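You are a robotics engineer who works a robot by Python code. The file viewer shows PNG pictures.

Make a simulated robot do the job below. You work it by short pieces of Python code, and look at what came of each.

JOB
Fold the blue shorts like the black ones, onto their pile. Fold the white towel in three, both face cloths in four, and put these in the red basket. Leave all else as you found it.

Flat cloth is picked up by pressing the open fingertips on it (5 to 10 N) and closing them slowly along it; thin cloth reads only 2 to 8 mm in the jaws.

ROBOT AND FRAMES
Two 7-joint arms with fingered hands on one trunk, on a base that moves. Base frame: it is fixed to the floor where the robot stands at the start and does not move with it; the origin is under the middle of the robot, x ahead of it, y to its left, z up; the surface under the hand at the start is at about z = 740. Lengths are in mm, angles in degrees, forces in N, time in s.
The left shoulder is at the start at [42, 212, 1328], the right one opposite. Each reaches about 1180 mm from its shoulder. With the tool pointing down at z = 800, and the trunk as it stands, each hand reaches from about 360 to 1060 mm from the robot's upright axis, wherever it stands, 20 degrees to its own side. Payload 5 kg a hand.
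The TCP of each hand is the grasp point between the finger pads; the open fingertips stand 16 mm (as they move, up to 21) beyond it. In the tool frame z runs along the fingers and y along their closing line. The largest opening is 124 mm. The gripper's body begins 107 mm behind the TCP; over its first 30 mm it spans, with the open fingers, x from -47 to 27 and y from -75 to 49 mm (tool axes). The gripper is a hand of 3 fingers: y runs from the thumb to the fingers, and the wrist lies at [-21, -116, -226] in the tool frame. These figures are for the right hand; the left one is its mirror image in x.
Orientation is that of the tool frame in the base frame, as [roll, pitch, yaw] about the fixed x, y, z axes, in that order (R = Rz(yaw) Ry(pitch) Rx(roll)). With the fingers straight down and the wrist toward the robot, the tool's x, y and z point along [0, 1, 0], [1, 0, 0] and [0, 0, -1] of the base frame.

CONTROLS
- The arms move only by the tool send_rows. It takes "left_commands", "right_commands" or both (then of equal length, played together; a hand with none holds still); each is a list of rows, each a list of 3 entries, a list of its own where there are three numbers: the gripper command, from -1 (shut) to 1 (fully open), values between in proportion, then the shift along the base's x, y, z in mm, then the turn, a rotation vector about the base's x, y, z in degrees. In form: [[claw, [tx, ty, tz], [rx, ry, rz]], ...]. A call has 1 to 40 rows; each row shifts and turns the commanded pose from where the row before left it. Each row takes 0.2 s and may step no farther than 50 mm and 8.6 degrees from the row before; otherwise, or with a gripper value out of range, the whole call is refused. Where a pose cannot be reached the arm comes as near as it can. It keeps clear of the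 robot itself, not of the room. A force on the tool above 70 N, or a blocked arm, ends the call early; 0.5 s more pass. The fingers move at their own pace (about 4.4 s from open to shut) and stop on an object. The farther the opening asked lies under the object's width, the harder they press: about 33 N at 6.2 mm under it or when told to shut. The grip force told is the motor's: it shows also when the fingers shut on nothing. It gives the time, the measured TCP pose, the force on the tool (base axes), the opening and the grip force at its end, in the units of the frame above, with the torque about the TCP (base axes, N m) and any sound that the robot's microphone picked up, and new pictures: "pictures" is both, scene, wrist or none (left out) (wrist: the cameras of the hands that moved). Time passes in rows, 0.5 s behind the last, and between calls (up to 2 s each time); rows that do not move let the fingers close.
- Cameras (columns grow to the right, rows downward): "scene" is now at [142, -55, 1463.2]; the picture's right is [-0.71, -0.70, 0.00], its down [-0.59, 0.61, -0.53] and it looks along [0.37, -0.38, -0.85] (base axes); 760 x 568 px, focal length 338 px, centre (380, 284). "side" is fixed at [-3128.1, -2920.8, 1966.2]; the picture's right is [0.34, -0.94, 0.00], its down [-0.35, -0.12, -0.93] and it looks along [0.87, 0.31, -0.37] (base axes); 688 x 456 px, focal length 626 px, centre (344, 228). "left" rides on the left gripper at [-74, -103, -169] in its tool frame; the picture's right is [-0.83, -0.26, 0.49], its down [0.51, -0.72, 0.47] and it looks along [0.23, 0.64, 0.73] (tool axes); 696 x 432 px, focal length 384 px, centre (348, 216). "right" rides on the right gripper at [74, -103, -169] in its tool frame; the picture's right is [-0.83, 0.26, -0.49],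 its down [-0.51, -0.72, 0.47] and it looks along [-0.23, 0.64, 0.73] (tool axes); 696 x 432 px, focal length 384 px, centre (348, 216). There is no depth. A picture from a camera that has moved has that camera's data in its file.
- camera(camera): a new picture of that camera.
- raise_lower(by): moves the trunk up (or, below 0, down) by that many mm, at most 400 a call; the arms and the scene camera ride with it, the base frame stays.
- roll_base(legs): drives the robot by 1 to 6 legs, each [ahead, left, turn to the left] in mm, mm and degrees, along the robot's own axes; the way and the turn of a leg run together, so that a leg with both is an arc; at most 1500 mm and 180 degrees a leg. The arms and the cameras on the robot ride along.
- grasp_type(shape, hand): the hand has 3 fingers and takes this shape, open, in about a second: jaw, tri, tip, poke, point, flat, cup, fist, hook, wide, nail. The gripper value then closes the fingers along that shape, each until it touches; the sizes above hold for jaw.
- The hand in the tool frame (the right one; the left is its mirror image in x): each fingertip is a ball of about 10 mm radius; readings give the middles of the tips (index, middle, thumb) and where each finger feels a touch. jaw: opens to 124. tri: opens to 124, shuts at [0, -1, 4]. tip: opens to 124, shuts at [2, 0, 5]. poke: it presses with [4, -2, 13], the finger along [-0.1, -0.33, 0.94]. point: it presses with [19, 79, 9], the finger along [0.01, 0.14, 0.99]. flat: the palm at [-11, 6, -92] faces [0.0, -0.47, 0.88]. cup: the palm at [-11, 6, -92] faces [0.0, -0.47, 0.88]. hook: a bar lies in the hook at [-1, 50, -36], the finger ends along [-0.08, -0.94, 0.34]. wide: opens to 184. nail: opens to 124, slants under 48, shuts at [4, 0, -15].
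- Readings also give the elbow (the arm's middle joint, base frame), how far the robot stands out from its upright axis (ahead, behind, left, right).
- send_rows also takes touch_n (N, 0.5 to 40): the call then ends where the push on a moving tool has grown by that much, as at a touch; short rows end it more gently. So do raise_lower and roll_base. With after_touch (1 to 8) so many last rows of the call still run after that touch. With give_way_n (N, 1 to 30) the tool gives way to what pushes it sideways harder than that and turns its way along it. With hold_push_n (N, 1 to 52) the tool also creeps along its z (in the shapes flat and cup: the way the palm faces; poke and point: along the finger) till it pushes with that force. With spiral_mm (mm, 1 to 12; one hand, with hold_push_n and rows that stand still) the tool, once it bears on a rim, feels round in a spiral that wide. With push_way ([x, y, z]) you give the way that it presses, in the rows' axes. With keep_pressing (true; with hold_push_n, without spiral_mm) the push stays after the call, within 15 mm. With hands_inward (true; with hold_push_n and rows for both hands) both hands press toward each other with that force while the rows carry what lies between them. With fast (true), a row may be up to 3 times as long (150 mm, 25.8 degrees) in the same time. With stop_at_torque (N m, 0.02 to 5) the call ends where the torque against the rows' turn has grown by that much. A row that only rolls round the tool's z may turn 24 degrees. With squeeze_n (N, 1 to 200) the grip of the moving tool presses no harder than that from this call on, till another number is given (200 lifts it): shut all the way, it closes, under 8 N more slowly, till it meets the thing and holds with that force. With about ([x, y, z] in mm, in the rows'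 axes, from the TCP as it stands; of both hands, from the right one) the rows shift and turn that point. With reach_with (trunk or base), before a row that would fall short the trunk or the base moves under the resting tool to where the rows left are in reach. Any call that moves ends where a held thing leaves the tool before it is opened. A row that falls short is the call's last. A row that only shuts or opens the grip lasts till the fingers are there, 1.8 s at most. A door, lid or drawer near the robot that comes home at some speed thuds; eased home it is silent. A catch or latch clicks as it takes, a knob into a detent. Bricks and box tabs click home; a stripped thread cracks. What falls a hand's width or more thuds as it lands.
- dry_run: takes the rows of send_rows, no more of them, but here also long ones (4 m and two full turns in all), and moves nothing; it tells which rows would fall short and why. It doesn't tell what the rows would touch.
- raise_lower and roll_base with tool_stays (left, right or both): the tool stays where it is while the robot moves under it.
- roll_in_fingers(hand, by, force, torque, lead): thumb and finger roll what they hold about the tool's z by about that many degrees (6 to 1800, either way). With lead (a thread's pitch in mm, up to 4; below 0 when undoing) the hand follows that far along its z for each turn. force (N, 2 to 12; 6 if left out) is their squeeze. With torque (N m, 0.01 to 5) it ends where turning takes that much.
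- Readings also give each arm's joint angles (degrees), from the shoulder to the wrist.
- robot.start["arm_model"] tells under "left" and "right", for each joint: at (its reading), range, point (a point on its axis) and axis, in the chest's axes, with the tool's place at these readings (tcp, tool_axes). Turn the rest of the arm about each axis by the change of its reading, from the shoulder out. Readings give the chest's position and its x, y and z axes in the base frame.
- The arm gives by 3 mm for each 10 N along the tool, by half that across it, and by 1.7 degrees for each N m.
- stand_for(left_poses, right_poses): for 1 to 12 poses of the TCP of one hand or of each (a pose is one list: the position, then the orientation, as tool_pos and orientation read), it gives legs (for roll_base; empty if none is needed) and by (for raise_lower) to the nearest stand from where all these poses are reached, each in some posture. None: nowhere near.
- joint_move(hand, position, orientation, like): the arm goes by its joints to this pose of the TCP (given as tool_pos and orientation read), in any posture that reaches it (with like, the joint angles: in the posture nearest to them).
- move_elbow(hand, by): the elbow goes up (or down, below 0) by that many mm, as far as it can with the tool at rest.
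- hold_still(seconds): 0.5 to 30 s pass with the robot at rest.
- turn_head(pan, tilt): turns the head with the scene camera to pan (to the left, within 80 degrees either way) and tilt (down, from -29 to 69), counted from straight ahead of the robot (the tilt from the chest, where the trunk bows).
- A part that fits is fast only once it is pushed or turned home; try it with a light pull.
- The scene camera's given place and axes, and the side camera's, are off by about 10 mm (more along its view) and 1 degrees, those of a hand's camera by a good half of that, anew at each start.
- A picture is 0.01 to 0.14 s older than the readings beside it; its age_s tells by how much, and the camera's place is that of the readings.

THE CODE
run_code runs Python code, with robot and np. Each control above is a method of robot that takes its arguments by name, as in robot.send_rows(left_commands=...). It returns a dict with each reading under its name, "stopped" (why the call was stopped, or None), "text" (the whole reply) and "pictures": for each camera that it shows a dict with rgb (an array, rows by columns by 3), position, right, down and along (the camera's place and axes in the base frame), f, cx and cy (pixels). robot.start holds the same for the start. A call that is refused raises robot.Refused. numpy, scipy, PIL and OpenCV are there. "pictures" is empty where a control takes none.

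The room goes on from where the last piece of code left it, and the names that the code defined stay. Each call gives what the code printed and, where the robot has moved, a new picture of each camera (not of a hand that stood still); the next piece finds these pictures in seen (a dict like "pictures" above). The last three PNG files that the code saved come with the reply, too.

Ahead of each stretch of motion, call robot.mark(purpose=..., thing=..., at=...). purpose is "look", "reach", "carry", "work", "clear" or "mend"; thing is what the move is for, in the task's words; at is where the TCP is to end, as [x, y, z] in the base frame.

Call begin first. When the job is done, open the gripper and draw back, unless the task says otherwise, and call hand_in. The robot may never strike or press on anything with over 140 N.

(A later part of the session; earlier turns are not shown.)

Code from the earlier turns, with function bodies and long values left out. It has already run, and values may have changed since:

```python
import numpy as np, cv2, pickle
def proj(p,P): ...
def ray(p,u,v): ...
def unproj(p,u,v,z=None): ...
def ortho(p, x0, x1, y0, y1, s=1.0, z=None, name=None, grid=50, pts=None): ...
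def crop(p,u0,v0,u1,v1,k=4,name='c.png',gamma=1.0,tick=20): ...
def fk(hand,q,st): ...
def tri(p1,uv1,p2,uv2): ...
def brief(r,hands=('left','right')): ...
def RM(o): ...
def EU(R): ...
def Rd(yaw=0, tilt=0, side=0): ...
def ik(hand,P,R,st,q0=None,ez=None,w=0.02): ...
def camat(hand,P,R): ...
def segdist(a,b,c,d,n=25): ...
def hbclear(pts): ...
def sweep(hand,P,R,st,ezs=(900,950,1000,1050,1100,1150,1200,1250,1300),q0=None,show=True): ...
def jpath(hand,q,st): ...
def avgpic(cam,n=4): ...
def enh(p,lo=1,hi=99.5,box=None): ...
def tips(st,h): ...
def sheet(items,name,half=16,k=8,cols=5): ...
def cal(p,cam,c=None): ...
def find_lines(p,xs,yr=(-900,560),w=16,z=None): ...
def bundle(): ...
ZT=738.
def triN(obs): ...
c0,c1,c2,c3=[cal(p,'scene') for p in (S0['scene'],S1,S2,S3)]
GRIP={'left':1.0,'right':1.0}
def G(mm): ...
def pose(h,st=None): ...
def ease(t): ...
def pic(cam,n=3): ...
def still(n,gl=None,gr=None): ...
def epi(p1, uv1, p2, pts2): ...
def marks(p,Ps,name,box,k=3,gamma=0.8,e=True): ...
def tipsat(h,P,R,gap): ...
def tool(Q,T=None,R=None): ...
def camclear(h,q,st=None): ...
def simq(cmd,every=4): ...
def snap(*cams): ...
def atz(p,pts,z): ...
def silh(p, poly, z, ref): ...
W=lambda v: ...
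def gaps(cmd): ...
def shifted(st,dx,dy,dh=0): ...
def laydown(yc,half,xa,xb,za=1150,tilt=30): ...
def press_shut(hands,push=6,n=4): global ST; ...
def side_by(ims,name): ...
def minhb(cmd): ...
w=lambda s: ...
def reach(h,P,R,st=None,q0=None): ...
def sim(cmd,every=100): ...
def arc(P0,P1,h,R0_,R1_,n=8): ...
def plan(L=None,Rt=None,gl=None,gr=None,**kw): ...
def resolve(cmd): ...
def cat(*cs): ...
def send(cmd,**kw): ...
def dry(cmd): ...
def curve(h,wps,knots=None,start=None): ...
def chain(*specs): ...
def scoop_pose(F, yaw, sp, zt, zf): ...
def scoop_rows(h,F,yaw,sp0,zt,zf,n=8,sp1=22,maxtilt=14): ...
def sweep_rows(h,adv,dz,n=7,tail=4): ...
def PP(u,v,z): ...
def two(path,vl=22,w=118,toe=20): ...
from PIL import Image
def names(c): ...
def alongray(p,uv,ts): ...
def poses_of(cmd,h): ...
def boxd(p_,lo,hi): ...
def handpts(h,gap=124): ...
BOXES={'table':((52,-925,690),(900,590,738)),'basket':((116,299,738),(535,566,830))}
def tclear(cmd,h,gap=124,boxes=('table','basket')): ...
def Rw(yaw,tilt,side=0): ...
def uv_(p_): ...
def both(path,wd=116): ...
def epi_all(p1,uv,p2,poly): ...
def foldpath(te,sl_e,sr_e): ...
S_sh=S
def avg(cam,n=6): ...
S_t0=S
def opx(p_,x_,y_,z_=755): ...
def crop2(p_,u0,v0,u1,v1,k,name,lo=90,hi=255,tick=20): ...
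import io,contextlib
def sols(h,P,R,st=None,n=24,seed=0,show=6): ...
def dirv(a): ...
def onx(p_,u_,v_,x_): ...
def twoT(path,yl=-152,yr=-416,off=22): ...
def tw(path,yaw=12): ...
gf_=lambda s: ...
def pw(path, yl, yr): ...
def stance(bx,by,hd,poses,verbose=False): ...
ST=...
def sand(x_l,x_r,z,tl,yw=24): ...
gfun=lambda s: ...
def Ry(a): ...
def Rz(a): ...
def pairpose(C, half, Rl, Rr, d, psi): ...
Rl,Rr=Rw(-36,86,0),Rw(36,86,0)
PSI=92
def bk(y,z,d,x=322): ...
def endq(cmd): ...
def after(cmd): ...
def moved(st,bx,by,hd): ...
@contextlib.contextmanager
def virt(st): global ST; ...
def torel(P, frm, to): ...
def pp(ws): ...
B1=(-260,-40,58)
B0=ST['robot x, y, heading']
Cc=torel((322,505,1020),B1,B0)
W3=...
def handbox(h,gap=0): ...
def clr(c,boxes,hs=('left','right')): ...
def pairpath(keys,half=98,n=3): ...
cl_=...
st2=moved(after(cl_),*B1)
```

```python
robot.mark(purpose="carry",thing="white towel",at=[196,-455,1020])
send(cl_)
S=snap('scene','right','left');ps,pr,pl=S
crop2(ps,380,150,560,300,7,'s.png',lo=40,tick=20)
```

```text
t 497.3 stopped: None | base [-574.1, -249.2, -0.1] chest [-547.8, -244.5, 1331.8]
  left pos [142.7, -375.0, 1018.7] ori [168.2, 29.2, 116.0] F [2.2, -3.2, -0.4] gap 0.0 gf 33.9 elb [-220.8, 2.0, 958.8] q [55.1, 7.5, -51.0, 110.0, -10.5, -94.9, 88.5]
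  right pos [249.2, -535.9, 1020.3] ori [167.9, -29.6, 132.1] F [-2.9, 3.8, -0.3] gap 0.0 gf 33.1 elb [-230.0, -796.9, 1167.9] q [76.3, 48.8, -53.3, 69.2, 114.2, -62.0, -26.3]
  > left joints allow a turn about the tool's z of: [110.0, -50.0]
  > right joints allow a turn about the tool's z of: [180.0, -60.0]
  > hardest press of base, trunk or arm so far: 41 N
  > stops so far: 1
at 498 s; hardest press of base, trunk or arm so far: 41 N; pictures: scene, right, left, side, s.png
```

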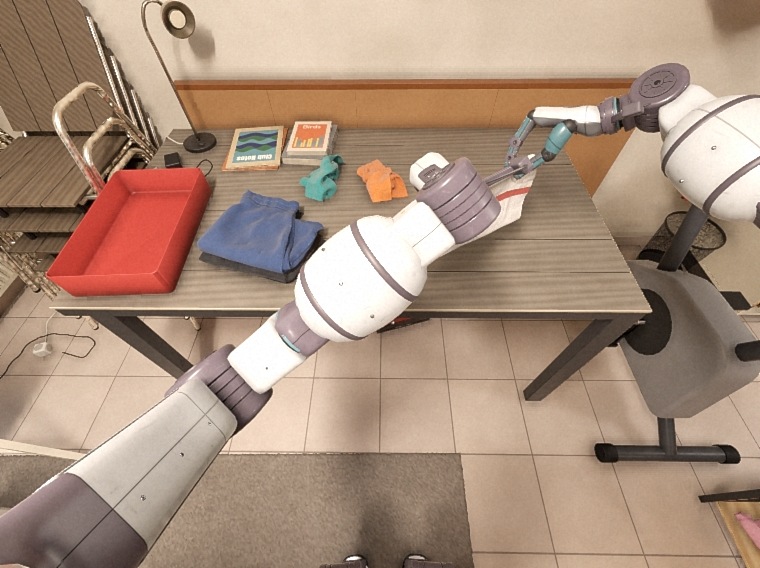

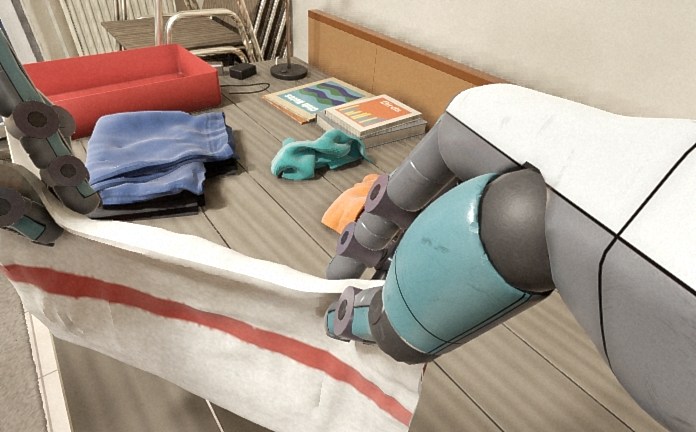

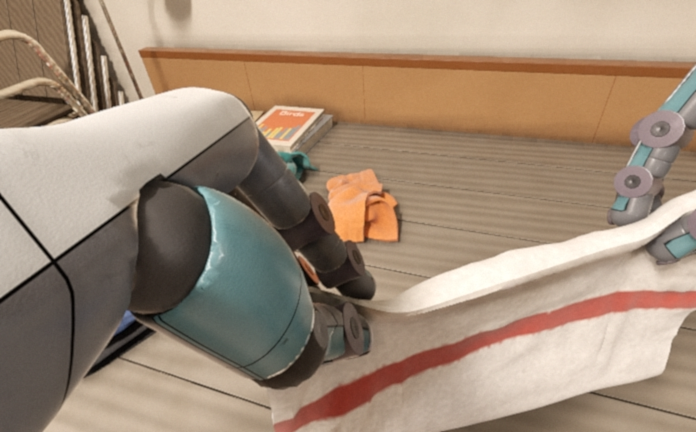

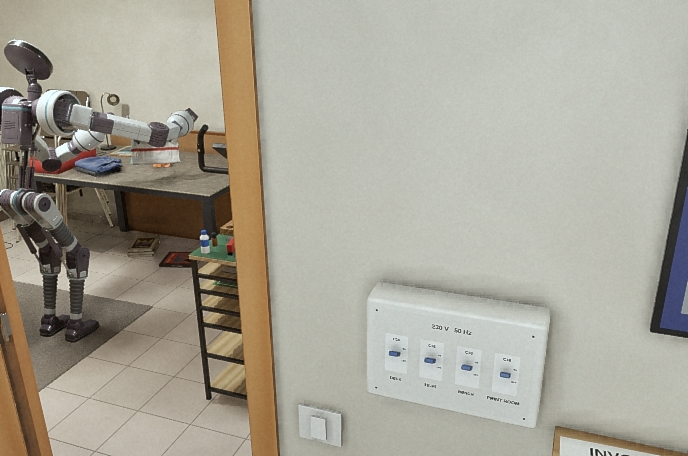

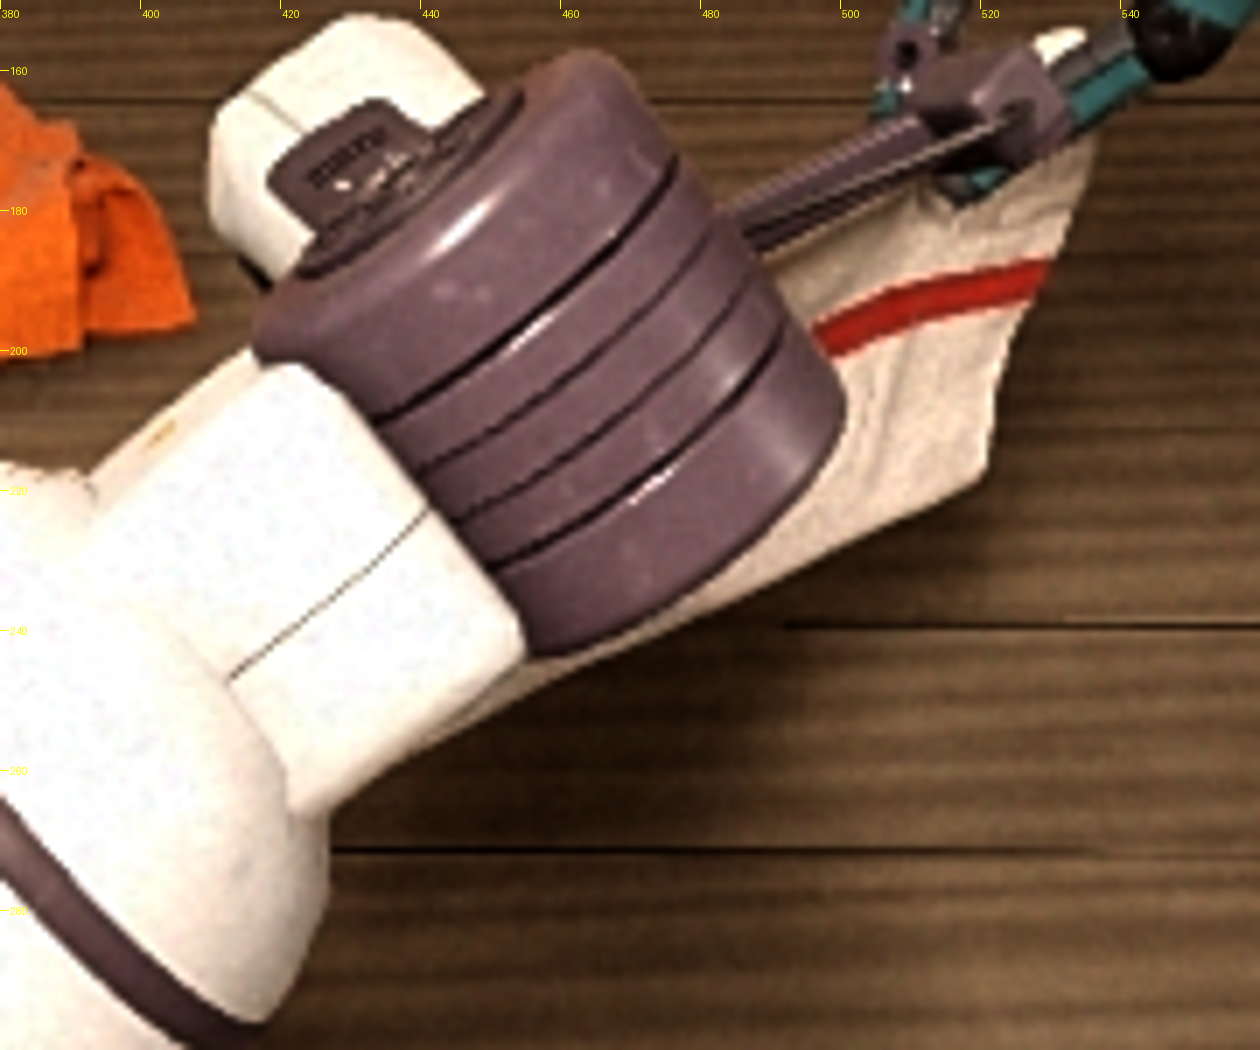

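```python
q=S_sh[0] if isinstance(S_sh,list) else S_sh
q2=S_t0[0] if isinstance(S_t0,list) else S_t0
side_by([Image.fromarray(q['rgb']),Image.fromarray(q2['rgb'])],'t.png')
print(triN([(ps,(178,20)),(q2,(160,35))]))
```

```text
(array([1565.3,  699.8,  927.4]), [[-0.5, -0.7], [0.6, 0.7]])
at 498 s; hardest press of base, trunk or arm so far: 41 N; pictures: t.png
```

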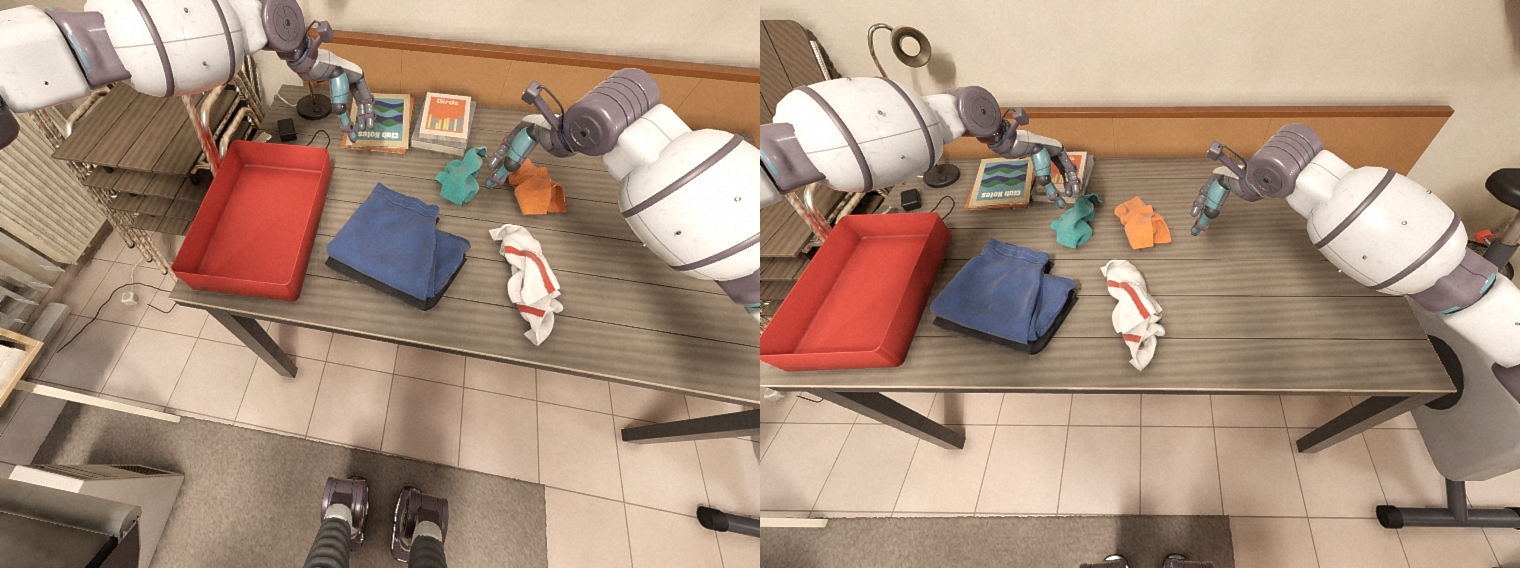

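```python
print(triN([(ps,(178,20)),(q2,(151,46))]))
p_=ortho(c1,600,950,250,620,s=1.0,z=ZT)
LAMP=triN([(ps,(178,20)),(q2,(151,46))])[0]
th=np.radians(58.1);a_,l_=392.6,31.5
for f_ in np.linspace(0.2,1,5):
    t_=th*f_;d_=np.array([[np.sin(t_),-(1-np.cos(t_))],[1-np.cos(t_),np.sin(t_)]])@[a_,l_]/th
    s_=shifted(ST,d_[0],d_[1],np.degrees(t_));o=[]
    for h in ('left','right'):
        t,Rt_,pts=fk(h,np.array(ST[h+'_joint angles']),s_);o.append((t.round().tolist(),pts[5].round().tolist(),pts[3].round().tolist()))
    print(round(f_,1),d_.round(),o,round(np.linalg.norm(np.array(o[1][1])-LAMP)))
```

```text
(array([ 875.9,  368.4, 1116. ]), [[-0.2, -0.2], [0.2, 0.2]])
0.2 [77. 14.] [([230.0, -214.0, 1019.0], [34.0, -221.0, 1180.0], [-202.0, 82.0, 959.0]), ([367.0, -350.0, 1020.0], [366.0, -547.0, 1181.0], [-49.0, -702.0, 1168.0])] 1050
0.4 [150.  44.] [([284.0, -39.0, 1019.0], [93.0, -85.0, 1180.0], [-199.0, 165.0, 959.0]), ([446.0, -144.0, 1020.0], [484.0, -338.0, 1181.0], [109.0, -573.0, 1168.0])] 810
0.6 [216.  87.] [([302.0, 144.0, 1019.0], [124.0, 60.0, 1180.0], [-212.0, 246.0, 959.0]), ([481.0, 74.0, 1020.0], [557.0, -109.0, 1181.0], [237.0, -415.0, 1168.0])] 578
0.8 [271. 143.] [([282.0, 326.0, 1019.0], [124.0, 209.0, 1180.0], [-242.0, 323.0, 959.0]), ([472.0, 294.0, 1020.0], [583.0, 131.0, 1181.0], [331.0, -234.0, 1168.0])] 383
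1.0 [314. 209.] [([226.0, 501.0, 1019.0], [95.0, 354.0, 1180.0], [-287.0, 392.0, 959.0]), ([418.0, 507.0, 1020.0], [560.0, 370.0, 1181.0], [387.0, -38.0, 1168.0])] 323
at 498 s; hardest press of base, trunk or arm so far: 41 N; pictures: none, as the robot has not moved
```

```python
robot.mark(purpose="carry",thing="white towel",at=[322,505,1020])
ST=robot.roll_base(legs=[[392,32,58]]);brief(ST)
S=snap('scene','right','left');ps,pr,pl=S
```

```text
t 501.5 stopped: None | base [-254.6, -35.9, 58.1] chest [-242.0, -12.0, 1331.6]
  left pos [235.0, 503.3, 1017.7] ori [168.3, 29.1, 174.0] F [4.1, 0.2, -1.0] gap 0.0 gf 33.2 elb [-278.0, 394.9, 959.2] q [55.1, 7.6, -51.0, 110.0, -10.4, -94.9, 88.4]
  right pos [427.9, 508.6, 1019.6] ori [168.0, -29.5, -170.1] F [-4.6, -0.4, -0.6] gap 0.0 gf 32.9 elb [395.1, -36.9, 1167.9] q [76.3, 48.8, -53.3, 69.2, 114.1, -62.0, -26.2]
  > hardest press of base, trunk or arm so far: 41 N
  > stops so far: 1
at 502 s; hardest press of base, trunk or arm so far: 41 N; pictures: scene, right, left, side
```

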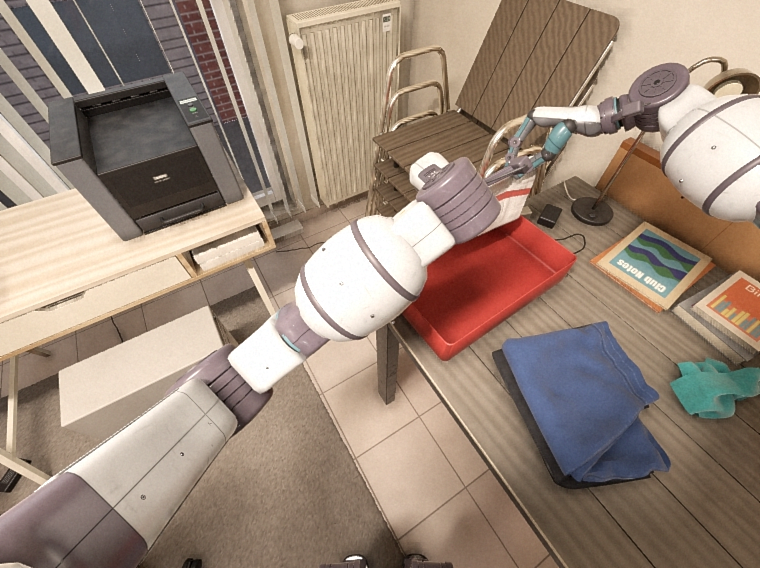

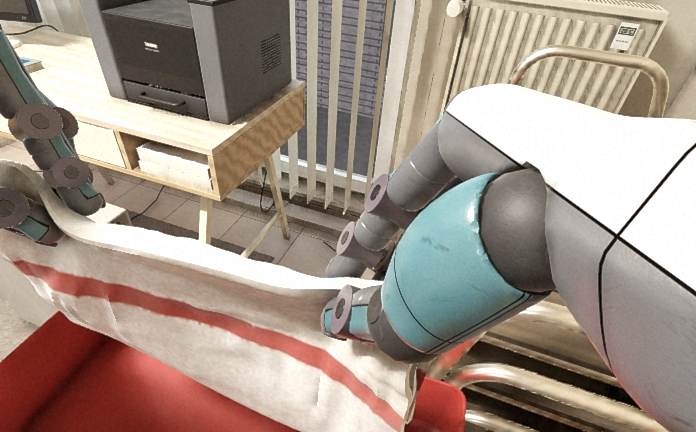

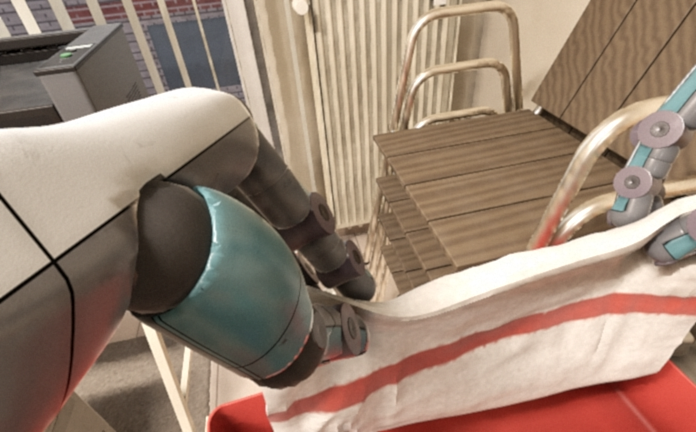

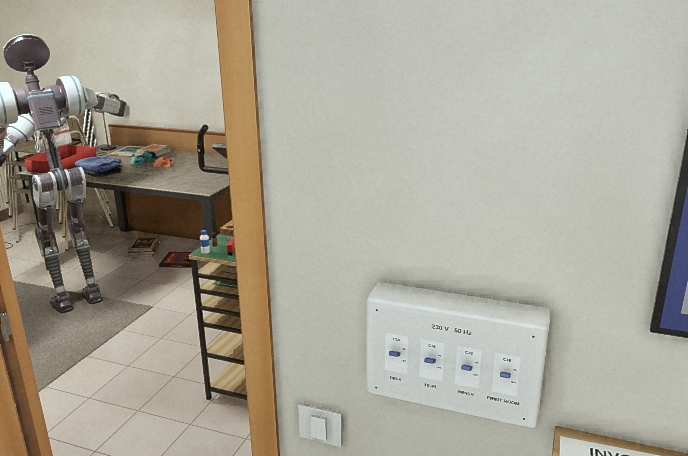

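```python
side_by([ortho(ps,50,650,250,700,s=1.6,z=830),ortho(ps,50,650,250,700,s=1.6,z=742)],'t.png')
crop2(ps,440,90,600,280,6,'s.png',lo=0,tick=10)
crop(q,150,40,300,230,k=6,name='h.png',tick=10)
print('rim L cam',[unproj(pl,*uv,830).round() for uv in [(215,408),(260,394),(672,362)]],'R cam',[unproj(pr,*uv,830).round() for uv in [(60,313),(425,379),(463,392)]])
```

```text
rim L cam [array([117., 567., 830.]), array([159., 569., 830.]), array([538., 488., 830.])] R cam [array([104., 517., 830.]), array([483., 586., 830.]), array([519., 586., 830.])]
at 502 s; hardest press of base, trunk or arm so far: 41 N; pictures: t.png, s.png, h.png
```

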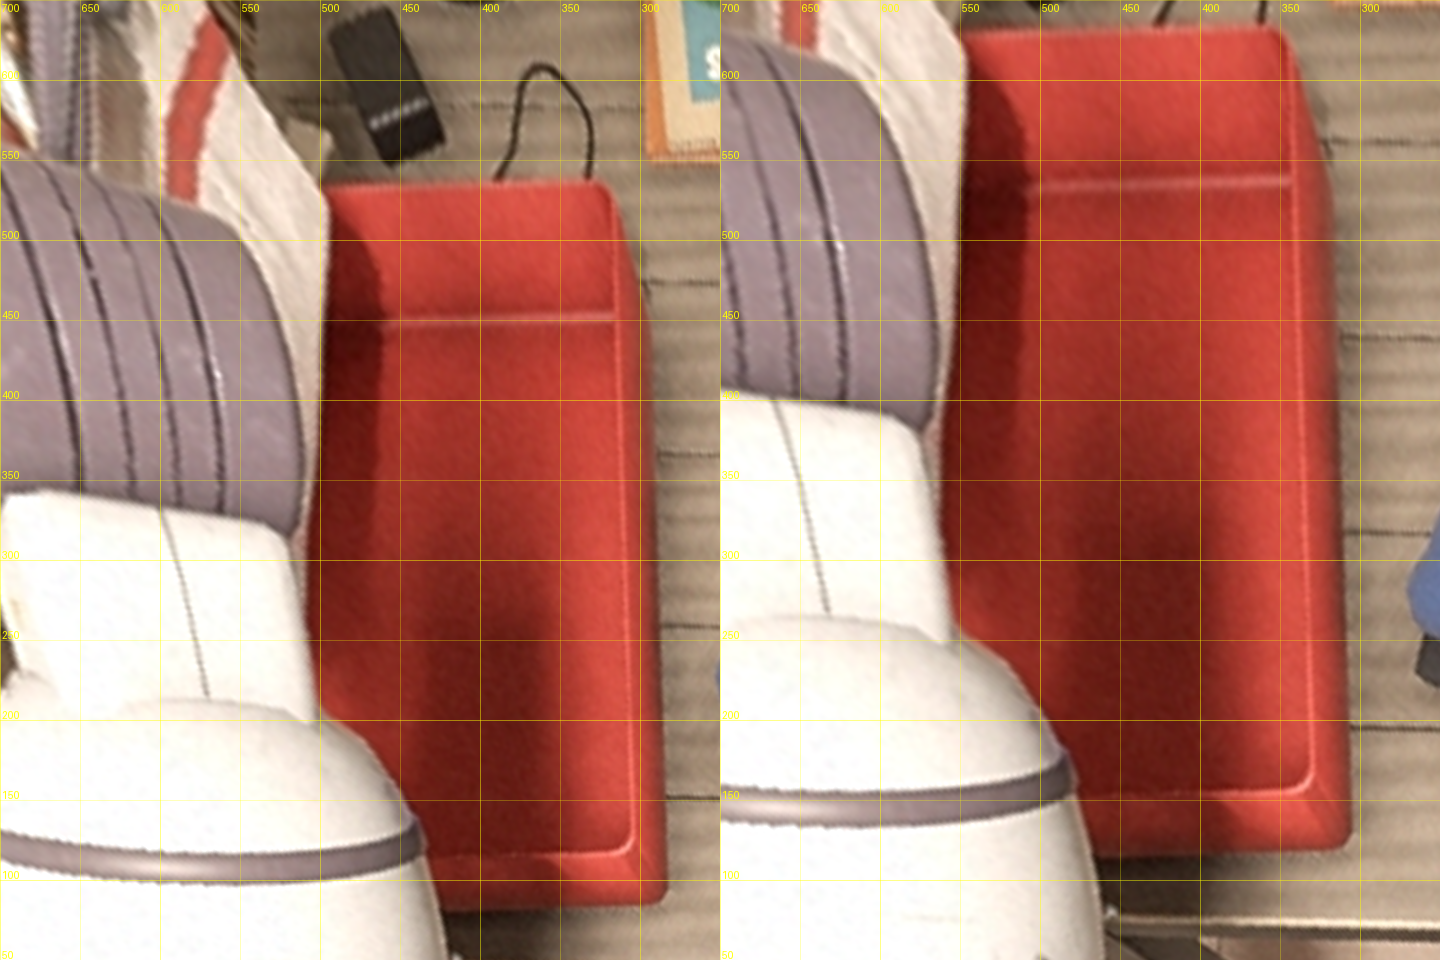

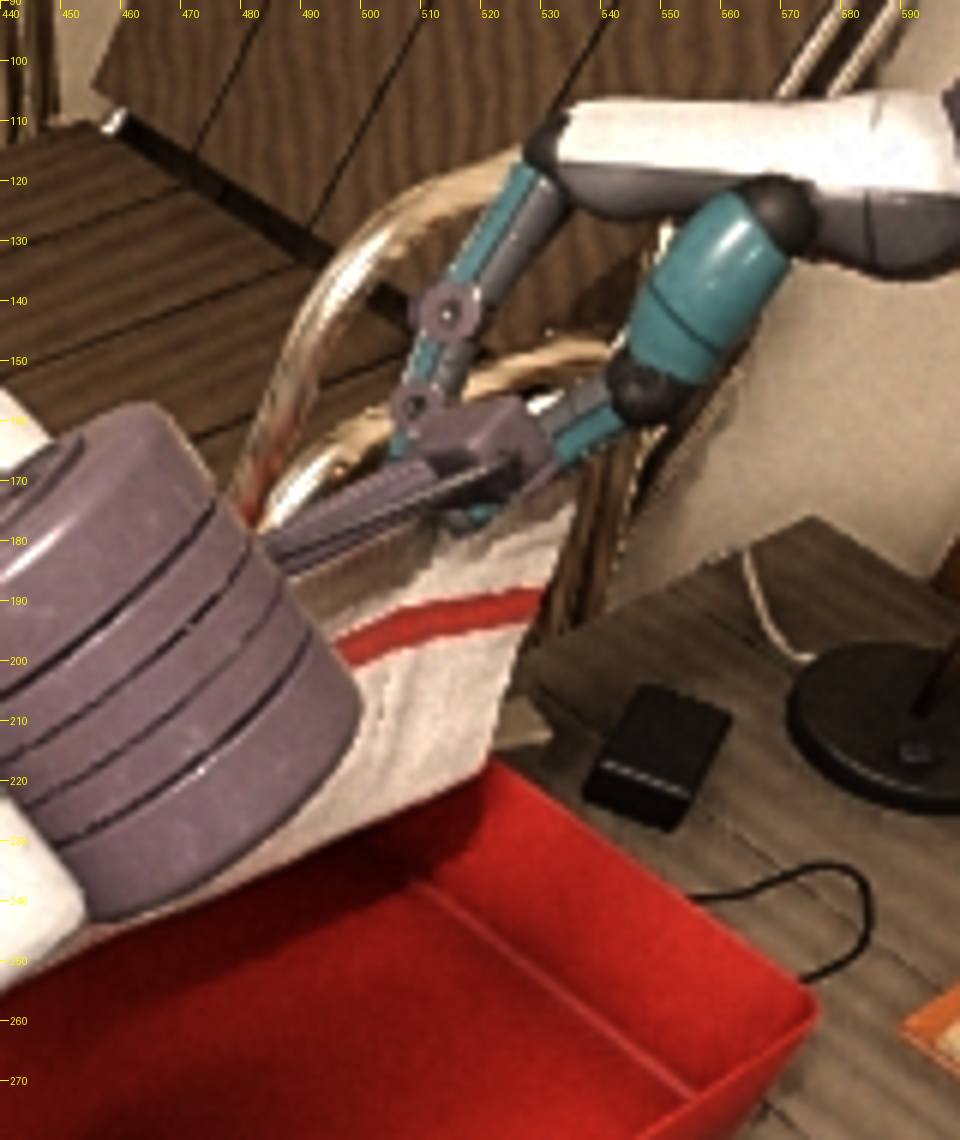

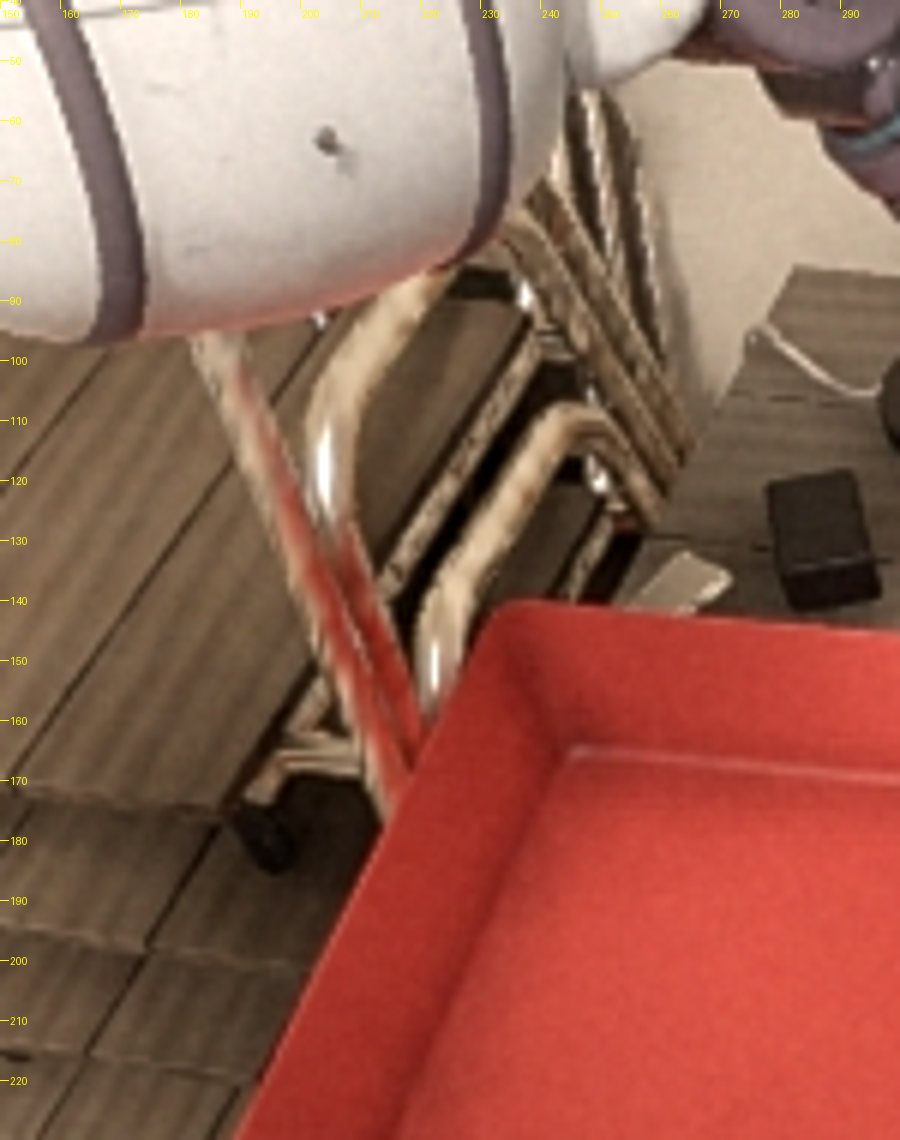

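```python
print('bottom far corner',triN([(ps,(521,218)),(pl,(664,372))]))
print('armrest bend',triN([(ps,(493,140)),(pl,(590,143))]),'leg',triN([(ps,(482,172)),(pl,(543,235))]))
print('bottom near corner',[unproj(pr,30,313,z).round() for z in (860,880)],[unproj(pr,225,427,z).round() for z in (860,880)],[unproj(pl,470,411,z).round() for z in (860,880)])
b=crop2(pr,0,150,480,432,2,'t.png',lo=0,tick=40); c_=crop2(pl,216,150,696,432,2,'t.png',lo=0,tick=40)
side_by([c_,b],'t.png')
```

```text
bottom far corner (array([483.9, 470.3, 870.7]), [[1.1, -0.3], [-4.1, -0.2]])
armrest bend (array([550.6, 673. , 962.4]), [[1.4, -0.9], [-3.9, 1.7]]) leg (array([421.8, 574.6, 959.8]), [[1.8, 3.0], [-4.9, -9.1]])
bottom near corner [array([109., 495., 860.]), array([131., 487., 880.])] [array([340., 471., 860.]), array([347., 465., 880.])] [array([327., 489., 860.]), array([320., 481., 880.])]
at 502 s; hardest press of base, trunk or arm so far: 41 N; pictures: t.png
```

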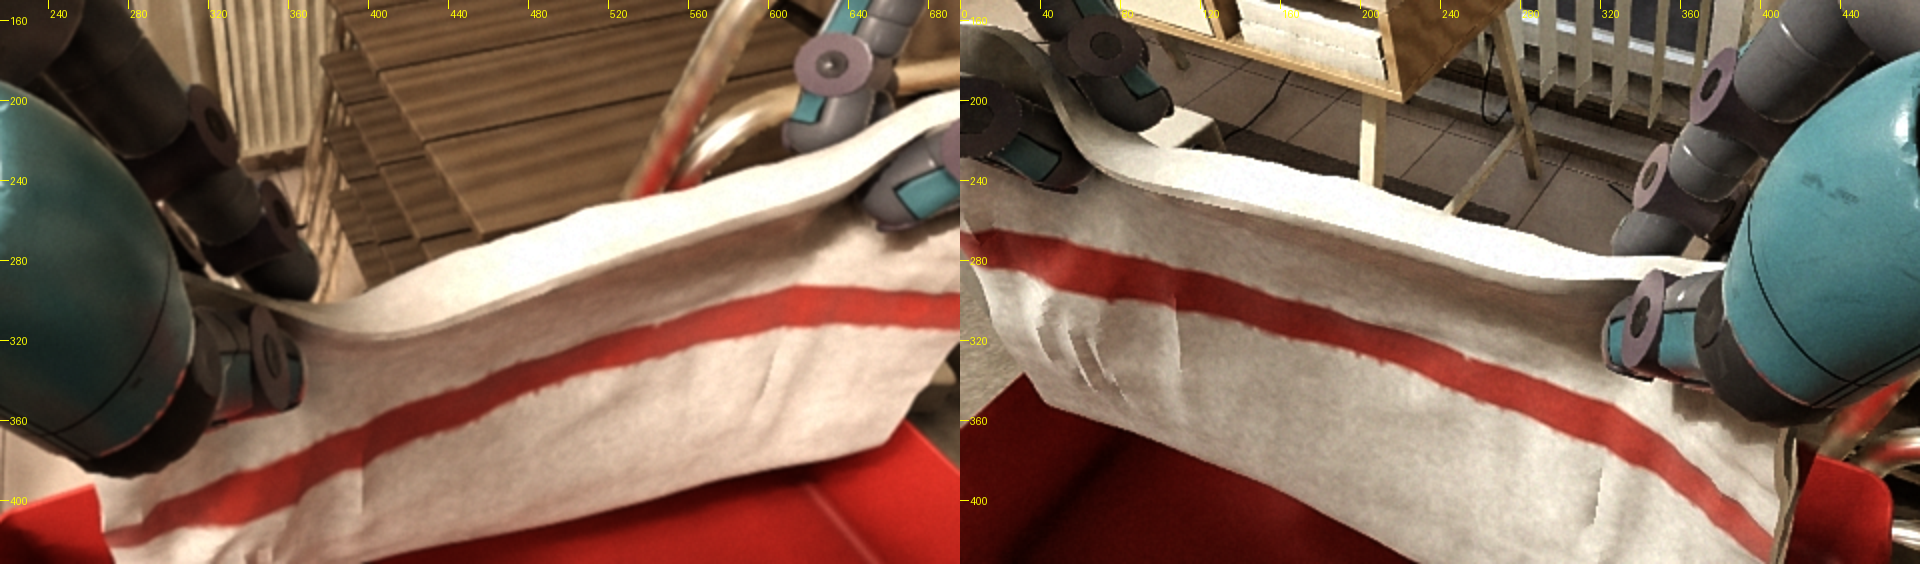

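```python
def epi2(p1,uv,p2,poly,z0,z1):
    poly=np.array(poly,float);best=[]
    for z_ in np.arange(z0,z1,0.5):
        q_=unproj(p1,uv[0],uv[1],z_);m=proj(p2,q_)[0]
        d_=min(np.linalg.norm(m-(a+np.clip((m-a)@(b-a)/((b-a)@(b-a)),0,1)*(b-a))) for a,b in zip(poly[:-1],poly[1:]));best.append((d_,q_))
    d_,q_=min(best,key=lambda t:t[0]);return q_.round().tolist(),round(d_,1)
strL=[(275,428),(330,402),(400,370),(480,341),(560,318),(615,302),(696,304)]
strR=[(5,272),(100,290),(200,318),(280,345),(330,363),(370,392),(408,420)]
for uv in [(498,198),(508,194),(520,191),(529,190)]: print('stripe',uv,epi2(ps,uv,pl,strL,900,1020),epi2(ps,uv,pr,strR,900,1020))
botL=[(390,431),(480,411),(570,389),(660,372)];botR=[(42,351),(110,377),(170,401),(228,431)]
for uv in [(445,250),(470,238),(495,228),(519,219)]: print('bottom',uv,epi2(ps,uv,pl,botL,830,930),epi2(ps,uv,pr,botR,830,930))
edL=[(660,372),(673,348),(696,322)]
for uv in [(521,210),(523,203)]: print('end',uv,epi2(ps,uv,pl,edL,830,1000))
crop2(pr,370,330,470,432,9,'t.png',lo=0,tick=10)
sd=robot.camera(camera='side')['pictures']['side']
crop(sd,20,90,110,180,k=10,name='sd.png',tick=10)
```

```text
stripe (498, 198) ([367.0, 478.0, 981.0], np.float64(0.1)) ([397.0, 499.0, 953.0], np.float64(0.0))
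stripe (508, 194) ([410.0, 485.0, 968.0], np.float64(0.0)) ([423.0, 494.0, 956.0], np.float64(0.1))
stripe (520, 191) ([430.0, 472.0, 976.0], np.float64(0.1)) ([450.0, 484.0, 960.0], np.float64(0.2))
stripe (529, 190) ([460.0, 469.0, 968.0], np.float64(0.9)) ([468.0, 474.0, 962.0], np.float64(7.1))
bottom (445, 250) ([258.0, 498.0, 860.0], np.float64(8.3)) ([211.0, 456.0, 927.0], np.float64(12.7))
bottom (470, 238) ([310.0, 477.0, 890.0], np.float64(0.0)) ([277.0, 452.0, 930.0], np.float64(4.8))
bottom (495, 228) ([393.0, 476.0, 878.0], np.float64(0.1)) ([355.0, 452.0, 919.0], np.float64(0.1))
bottom (519, 219) ([474.0, 471.0, 870.0], np.float64(0.0)) ([411.0, 437.0, 930.0], np.float64(73.8))
end (521, 210) ([423.0, 448.0, 942.0], np.float64(0.0))
end (523, 203) ([423.0, 450.0, 961.0], np.float64(0.1))
at 505 s; hardest press of base, trunk or arm so far: 41 N; pictures: t.png, sd.png
```

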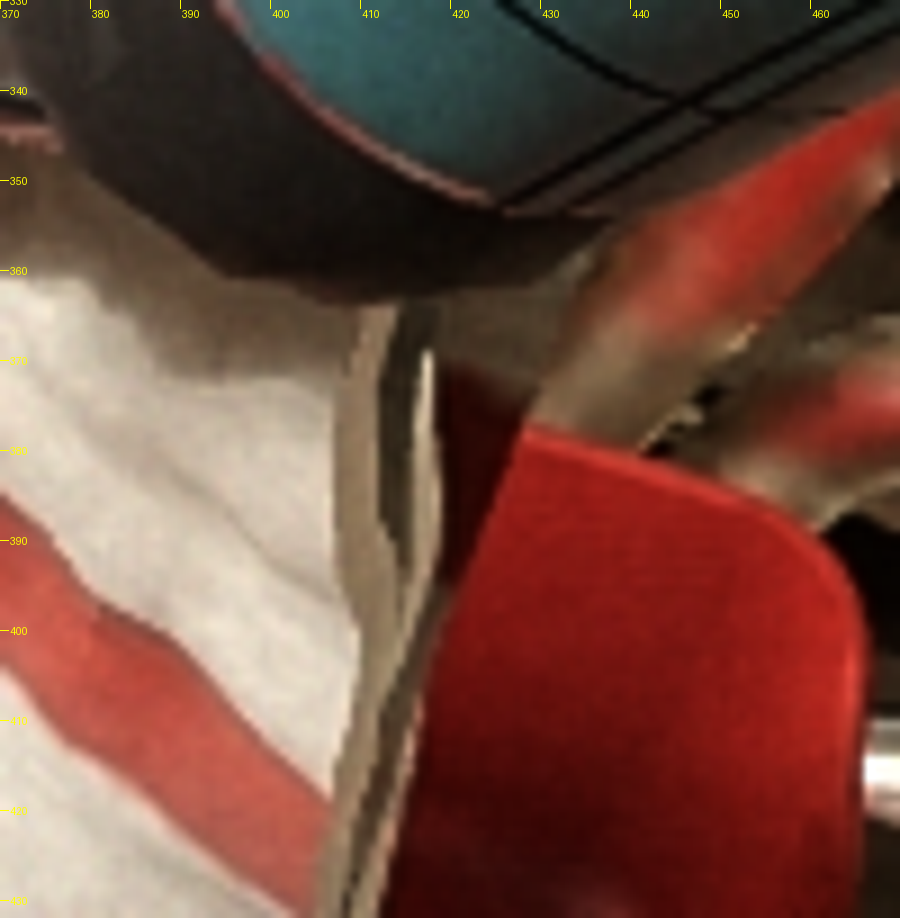

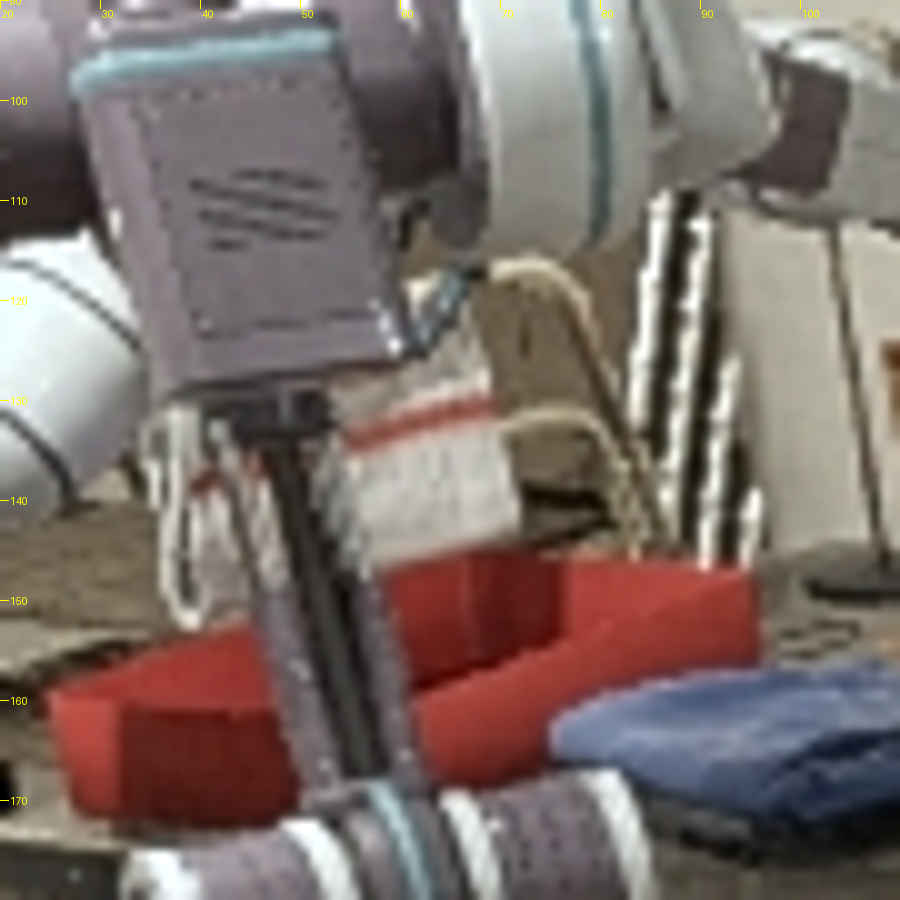

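```python
legL=[(640,108),(612,123),(590,143),(565,185),(536,245)]
for uv in [(186,99),(196,125),(206,152),(213,172)]: print(uv,epi2(q,uv,pl,legL,700,1100))
legS=[(525,117),(508,126),(495,140),(487,157),(481,175)]
for uv in legL: print(uv,epi2(pl,uv,ps,legS,700,1100))
keys=[(331.5,506,1018.6,76,PSI,30),(324,528,975,78,PSI,29),(322,554,922,80,PSI,28),(322,556,901,80,PSI,28),(322,532,889,80,PSI,28),(322,500,874,79,PSI,28)]
c=plan(**pairpath(keys,half=95.5),v=17,tail=1)
print(sim(c,6));clr(c,('wallR','wallL','wallN','wallF','pile'))
print(np.array([p_[0] for p_ in poses_of(c,'right')]).round()[:,1:].tolist())
print(max((P+R@np.array(q_))[1]+r_ for P,R in poses_of(c,'right') for q_,r_ in handbox('right')))
```

```text
(186, 99) ([609.0, 731.0, 880.0], np.float64(0.0))
(196, 125) ([630.0, 762.0, 781.0], np.float64(0.0))
(206, 152) ([607.0, 760.0, 700.0], np.float64(11.0))
(213, 172) ([526.0, 702.0, 700.0], np.float64(53.8))
(640, 108) ([569.0, 645.0, 1012.0], np.float64(0.0))
(612, 123) ([543.0, 646.0, 1001.0], np.float64(0.0))
(590, 143) ([541.0, 660.0, 972.0], np.float64(0.0))
(565, 185) ([544.0, 676.0, 909.0], np.float64(0.0))
(536, 245) ([406.0, 555.0, 960.0], np.float64(7.4))
   left 5 [228. 529. 967.] [ 53.  10. -50. 106.  -9. -90.  89.] elb [-299.  393.  950.]
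   right 5 [419. 536. 967.] [ 76.  45. -56.  65. 111. -60. -27.] elb [ 383.   -5. 1153.]
   left 11 [227. 537. 892.] [ 50.  11. -51. 101. -10. -83.  92.] elb [-319.  377.  934.]
   right 11 [417. 544. 892.] [ 74.  40. -57.  58. 110. -59. -33.] elb [ 366.   18. 1127.]
   left 17 [227. 497. 874.] [ 47.  10. -54. 102. -14. -84.  94.] elb [-321.  357.  920.]
   right 17 [417. 503. 874.] [ 69.  45. -55.  64. 112. -56. -34.] elb [ 372.  -27. 1117.]
  rows 18 {'err': 0, 'hb': 899, 'arms': 143, 'cam': 46, 'low': 122}
True
  left [174, 169, 161, 149, 135, 120, 106, 91, 77, 61, 48, 46, 48, 52, 56, 59, 60, 60] (46, 'wallL', (16, 10, 4))
  right [174, 168, 159, 147, 133, 119, 104, 90, 77, 61, 48, 43, 44, 46, 50, 53, 53, 53] (43, 'wallL', (-16, 10, 4))
[[509.0, 1018.0], [512.0, 1013.0], [516.0, 1005.0], [522.0, 994.0], [528.0, 981.0], [536.0, 967.0], [543.0, 954.0], [551.0, 941.0], [556.0, 927.0], [559.0, 912.0], [558.0, 899.0], [544.0, 892.0], [529.0, 886.0], [518.0, 881.0], [510.0, 877.0], [505.0, 875.0], [503.0, 874.0], [503.0, 874.0]]
606.7146045064449
at 505 s; hardest press of base, trunk or arm so far: 41 N; pictures: none, as the robot has not moved
```

```python
keys=[(331.5,506,1018.6,76,PSI,30),(324,528,975,78,PSI,29),(322,556,924,81,PSI,28),(322,560,903,82,PSI,28),(322,532,892,82,PSI,28),(322,498,876,80,PSI,28)]
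c=plan(**pairpath(keys,half=95.5),v=17,tail=1)
robot.mark(purpose="carry",thing="white towel",at=[322,498,876])
if sim(c): send(c)
S=snap('scene','right','left');ps,pr,pl=S
crop2(ps,400,170,600,370,5,'s.png',lo=0,tick=10)
```

```text
left 19 [227. 495. 876.] [ 47.   9. -53. 103. -13. -85.  94.] elb [-320.  356.  920.]
   right 19 [417. 501. 876.] [ 70.  45. -56.  64. 111. -57. -33.] elb [ 373.  -27. 1120.]
  rows 20 {'err': 0, 'hb': 899, 'arms': 143, 'cam': 47, 'low': 122}
t 509.9 stopped: None | base [-254.6, -35.9, 58.1] chest [-241.7, -12.8, 1331.8]
  left pos [227.2, 494.1, 876.4] ori [173.1, 27.7, 176.7] F [2.1, 0.2, -0.6] gap 0.0 gf 33.3 elb [-320.0, 356.0, 920.0] q [47.1, 9.5, -53.3, 102.8, -12.7, -84.6, 93.6]
  right pos [417.4, 500.6, 875.8] ori [173.0, -27.3, -172.9] F [-2.9, -0.1, -0.4] gap 0.0 gf 32.8 elb [371.8, -28.0, 1118.0] q [69.3, 44.9, -55.0, 64.1, 110.3, -57.2, -32.3]
  > left joints allow a turn about the tool's z of: [360.0, -70.0]
  > right joints allow a turn about the tool's z of: [170.0, -50.0]
  > hardest press of base, trunk or arm so far: 41 N
  > stops so far: 1
at 510 s; hardest press of base, trunk or arm so far: 41 N; pictures: scene, right, left, side, s.png
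```

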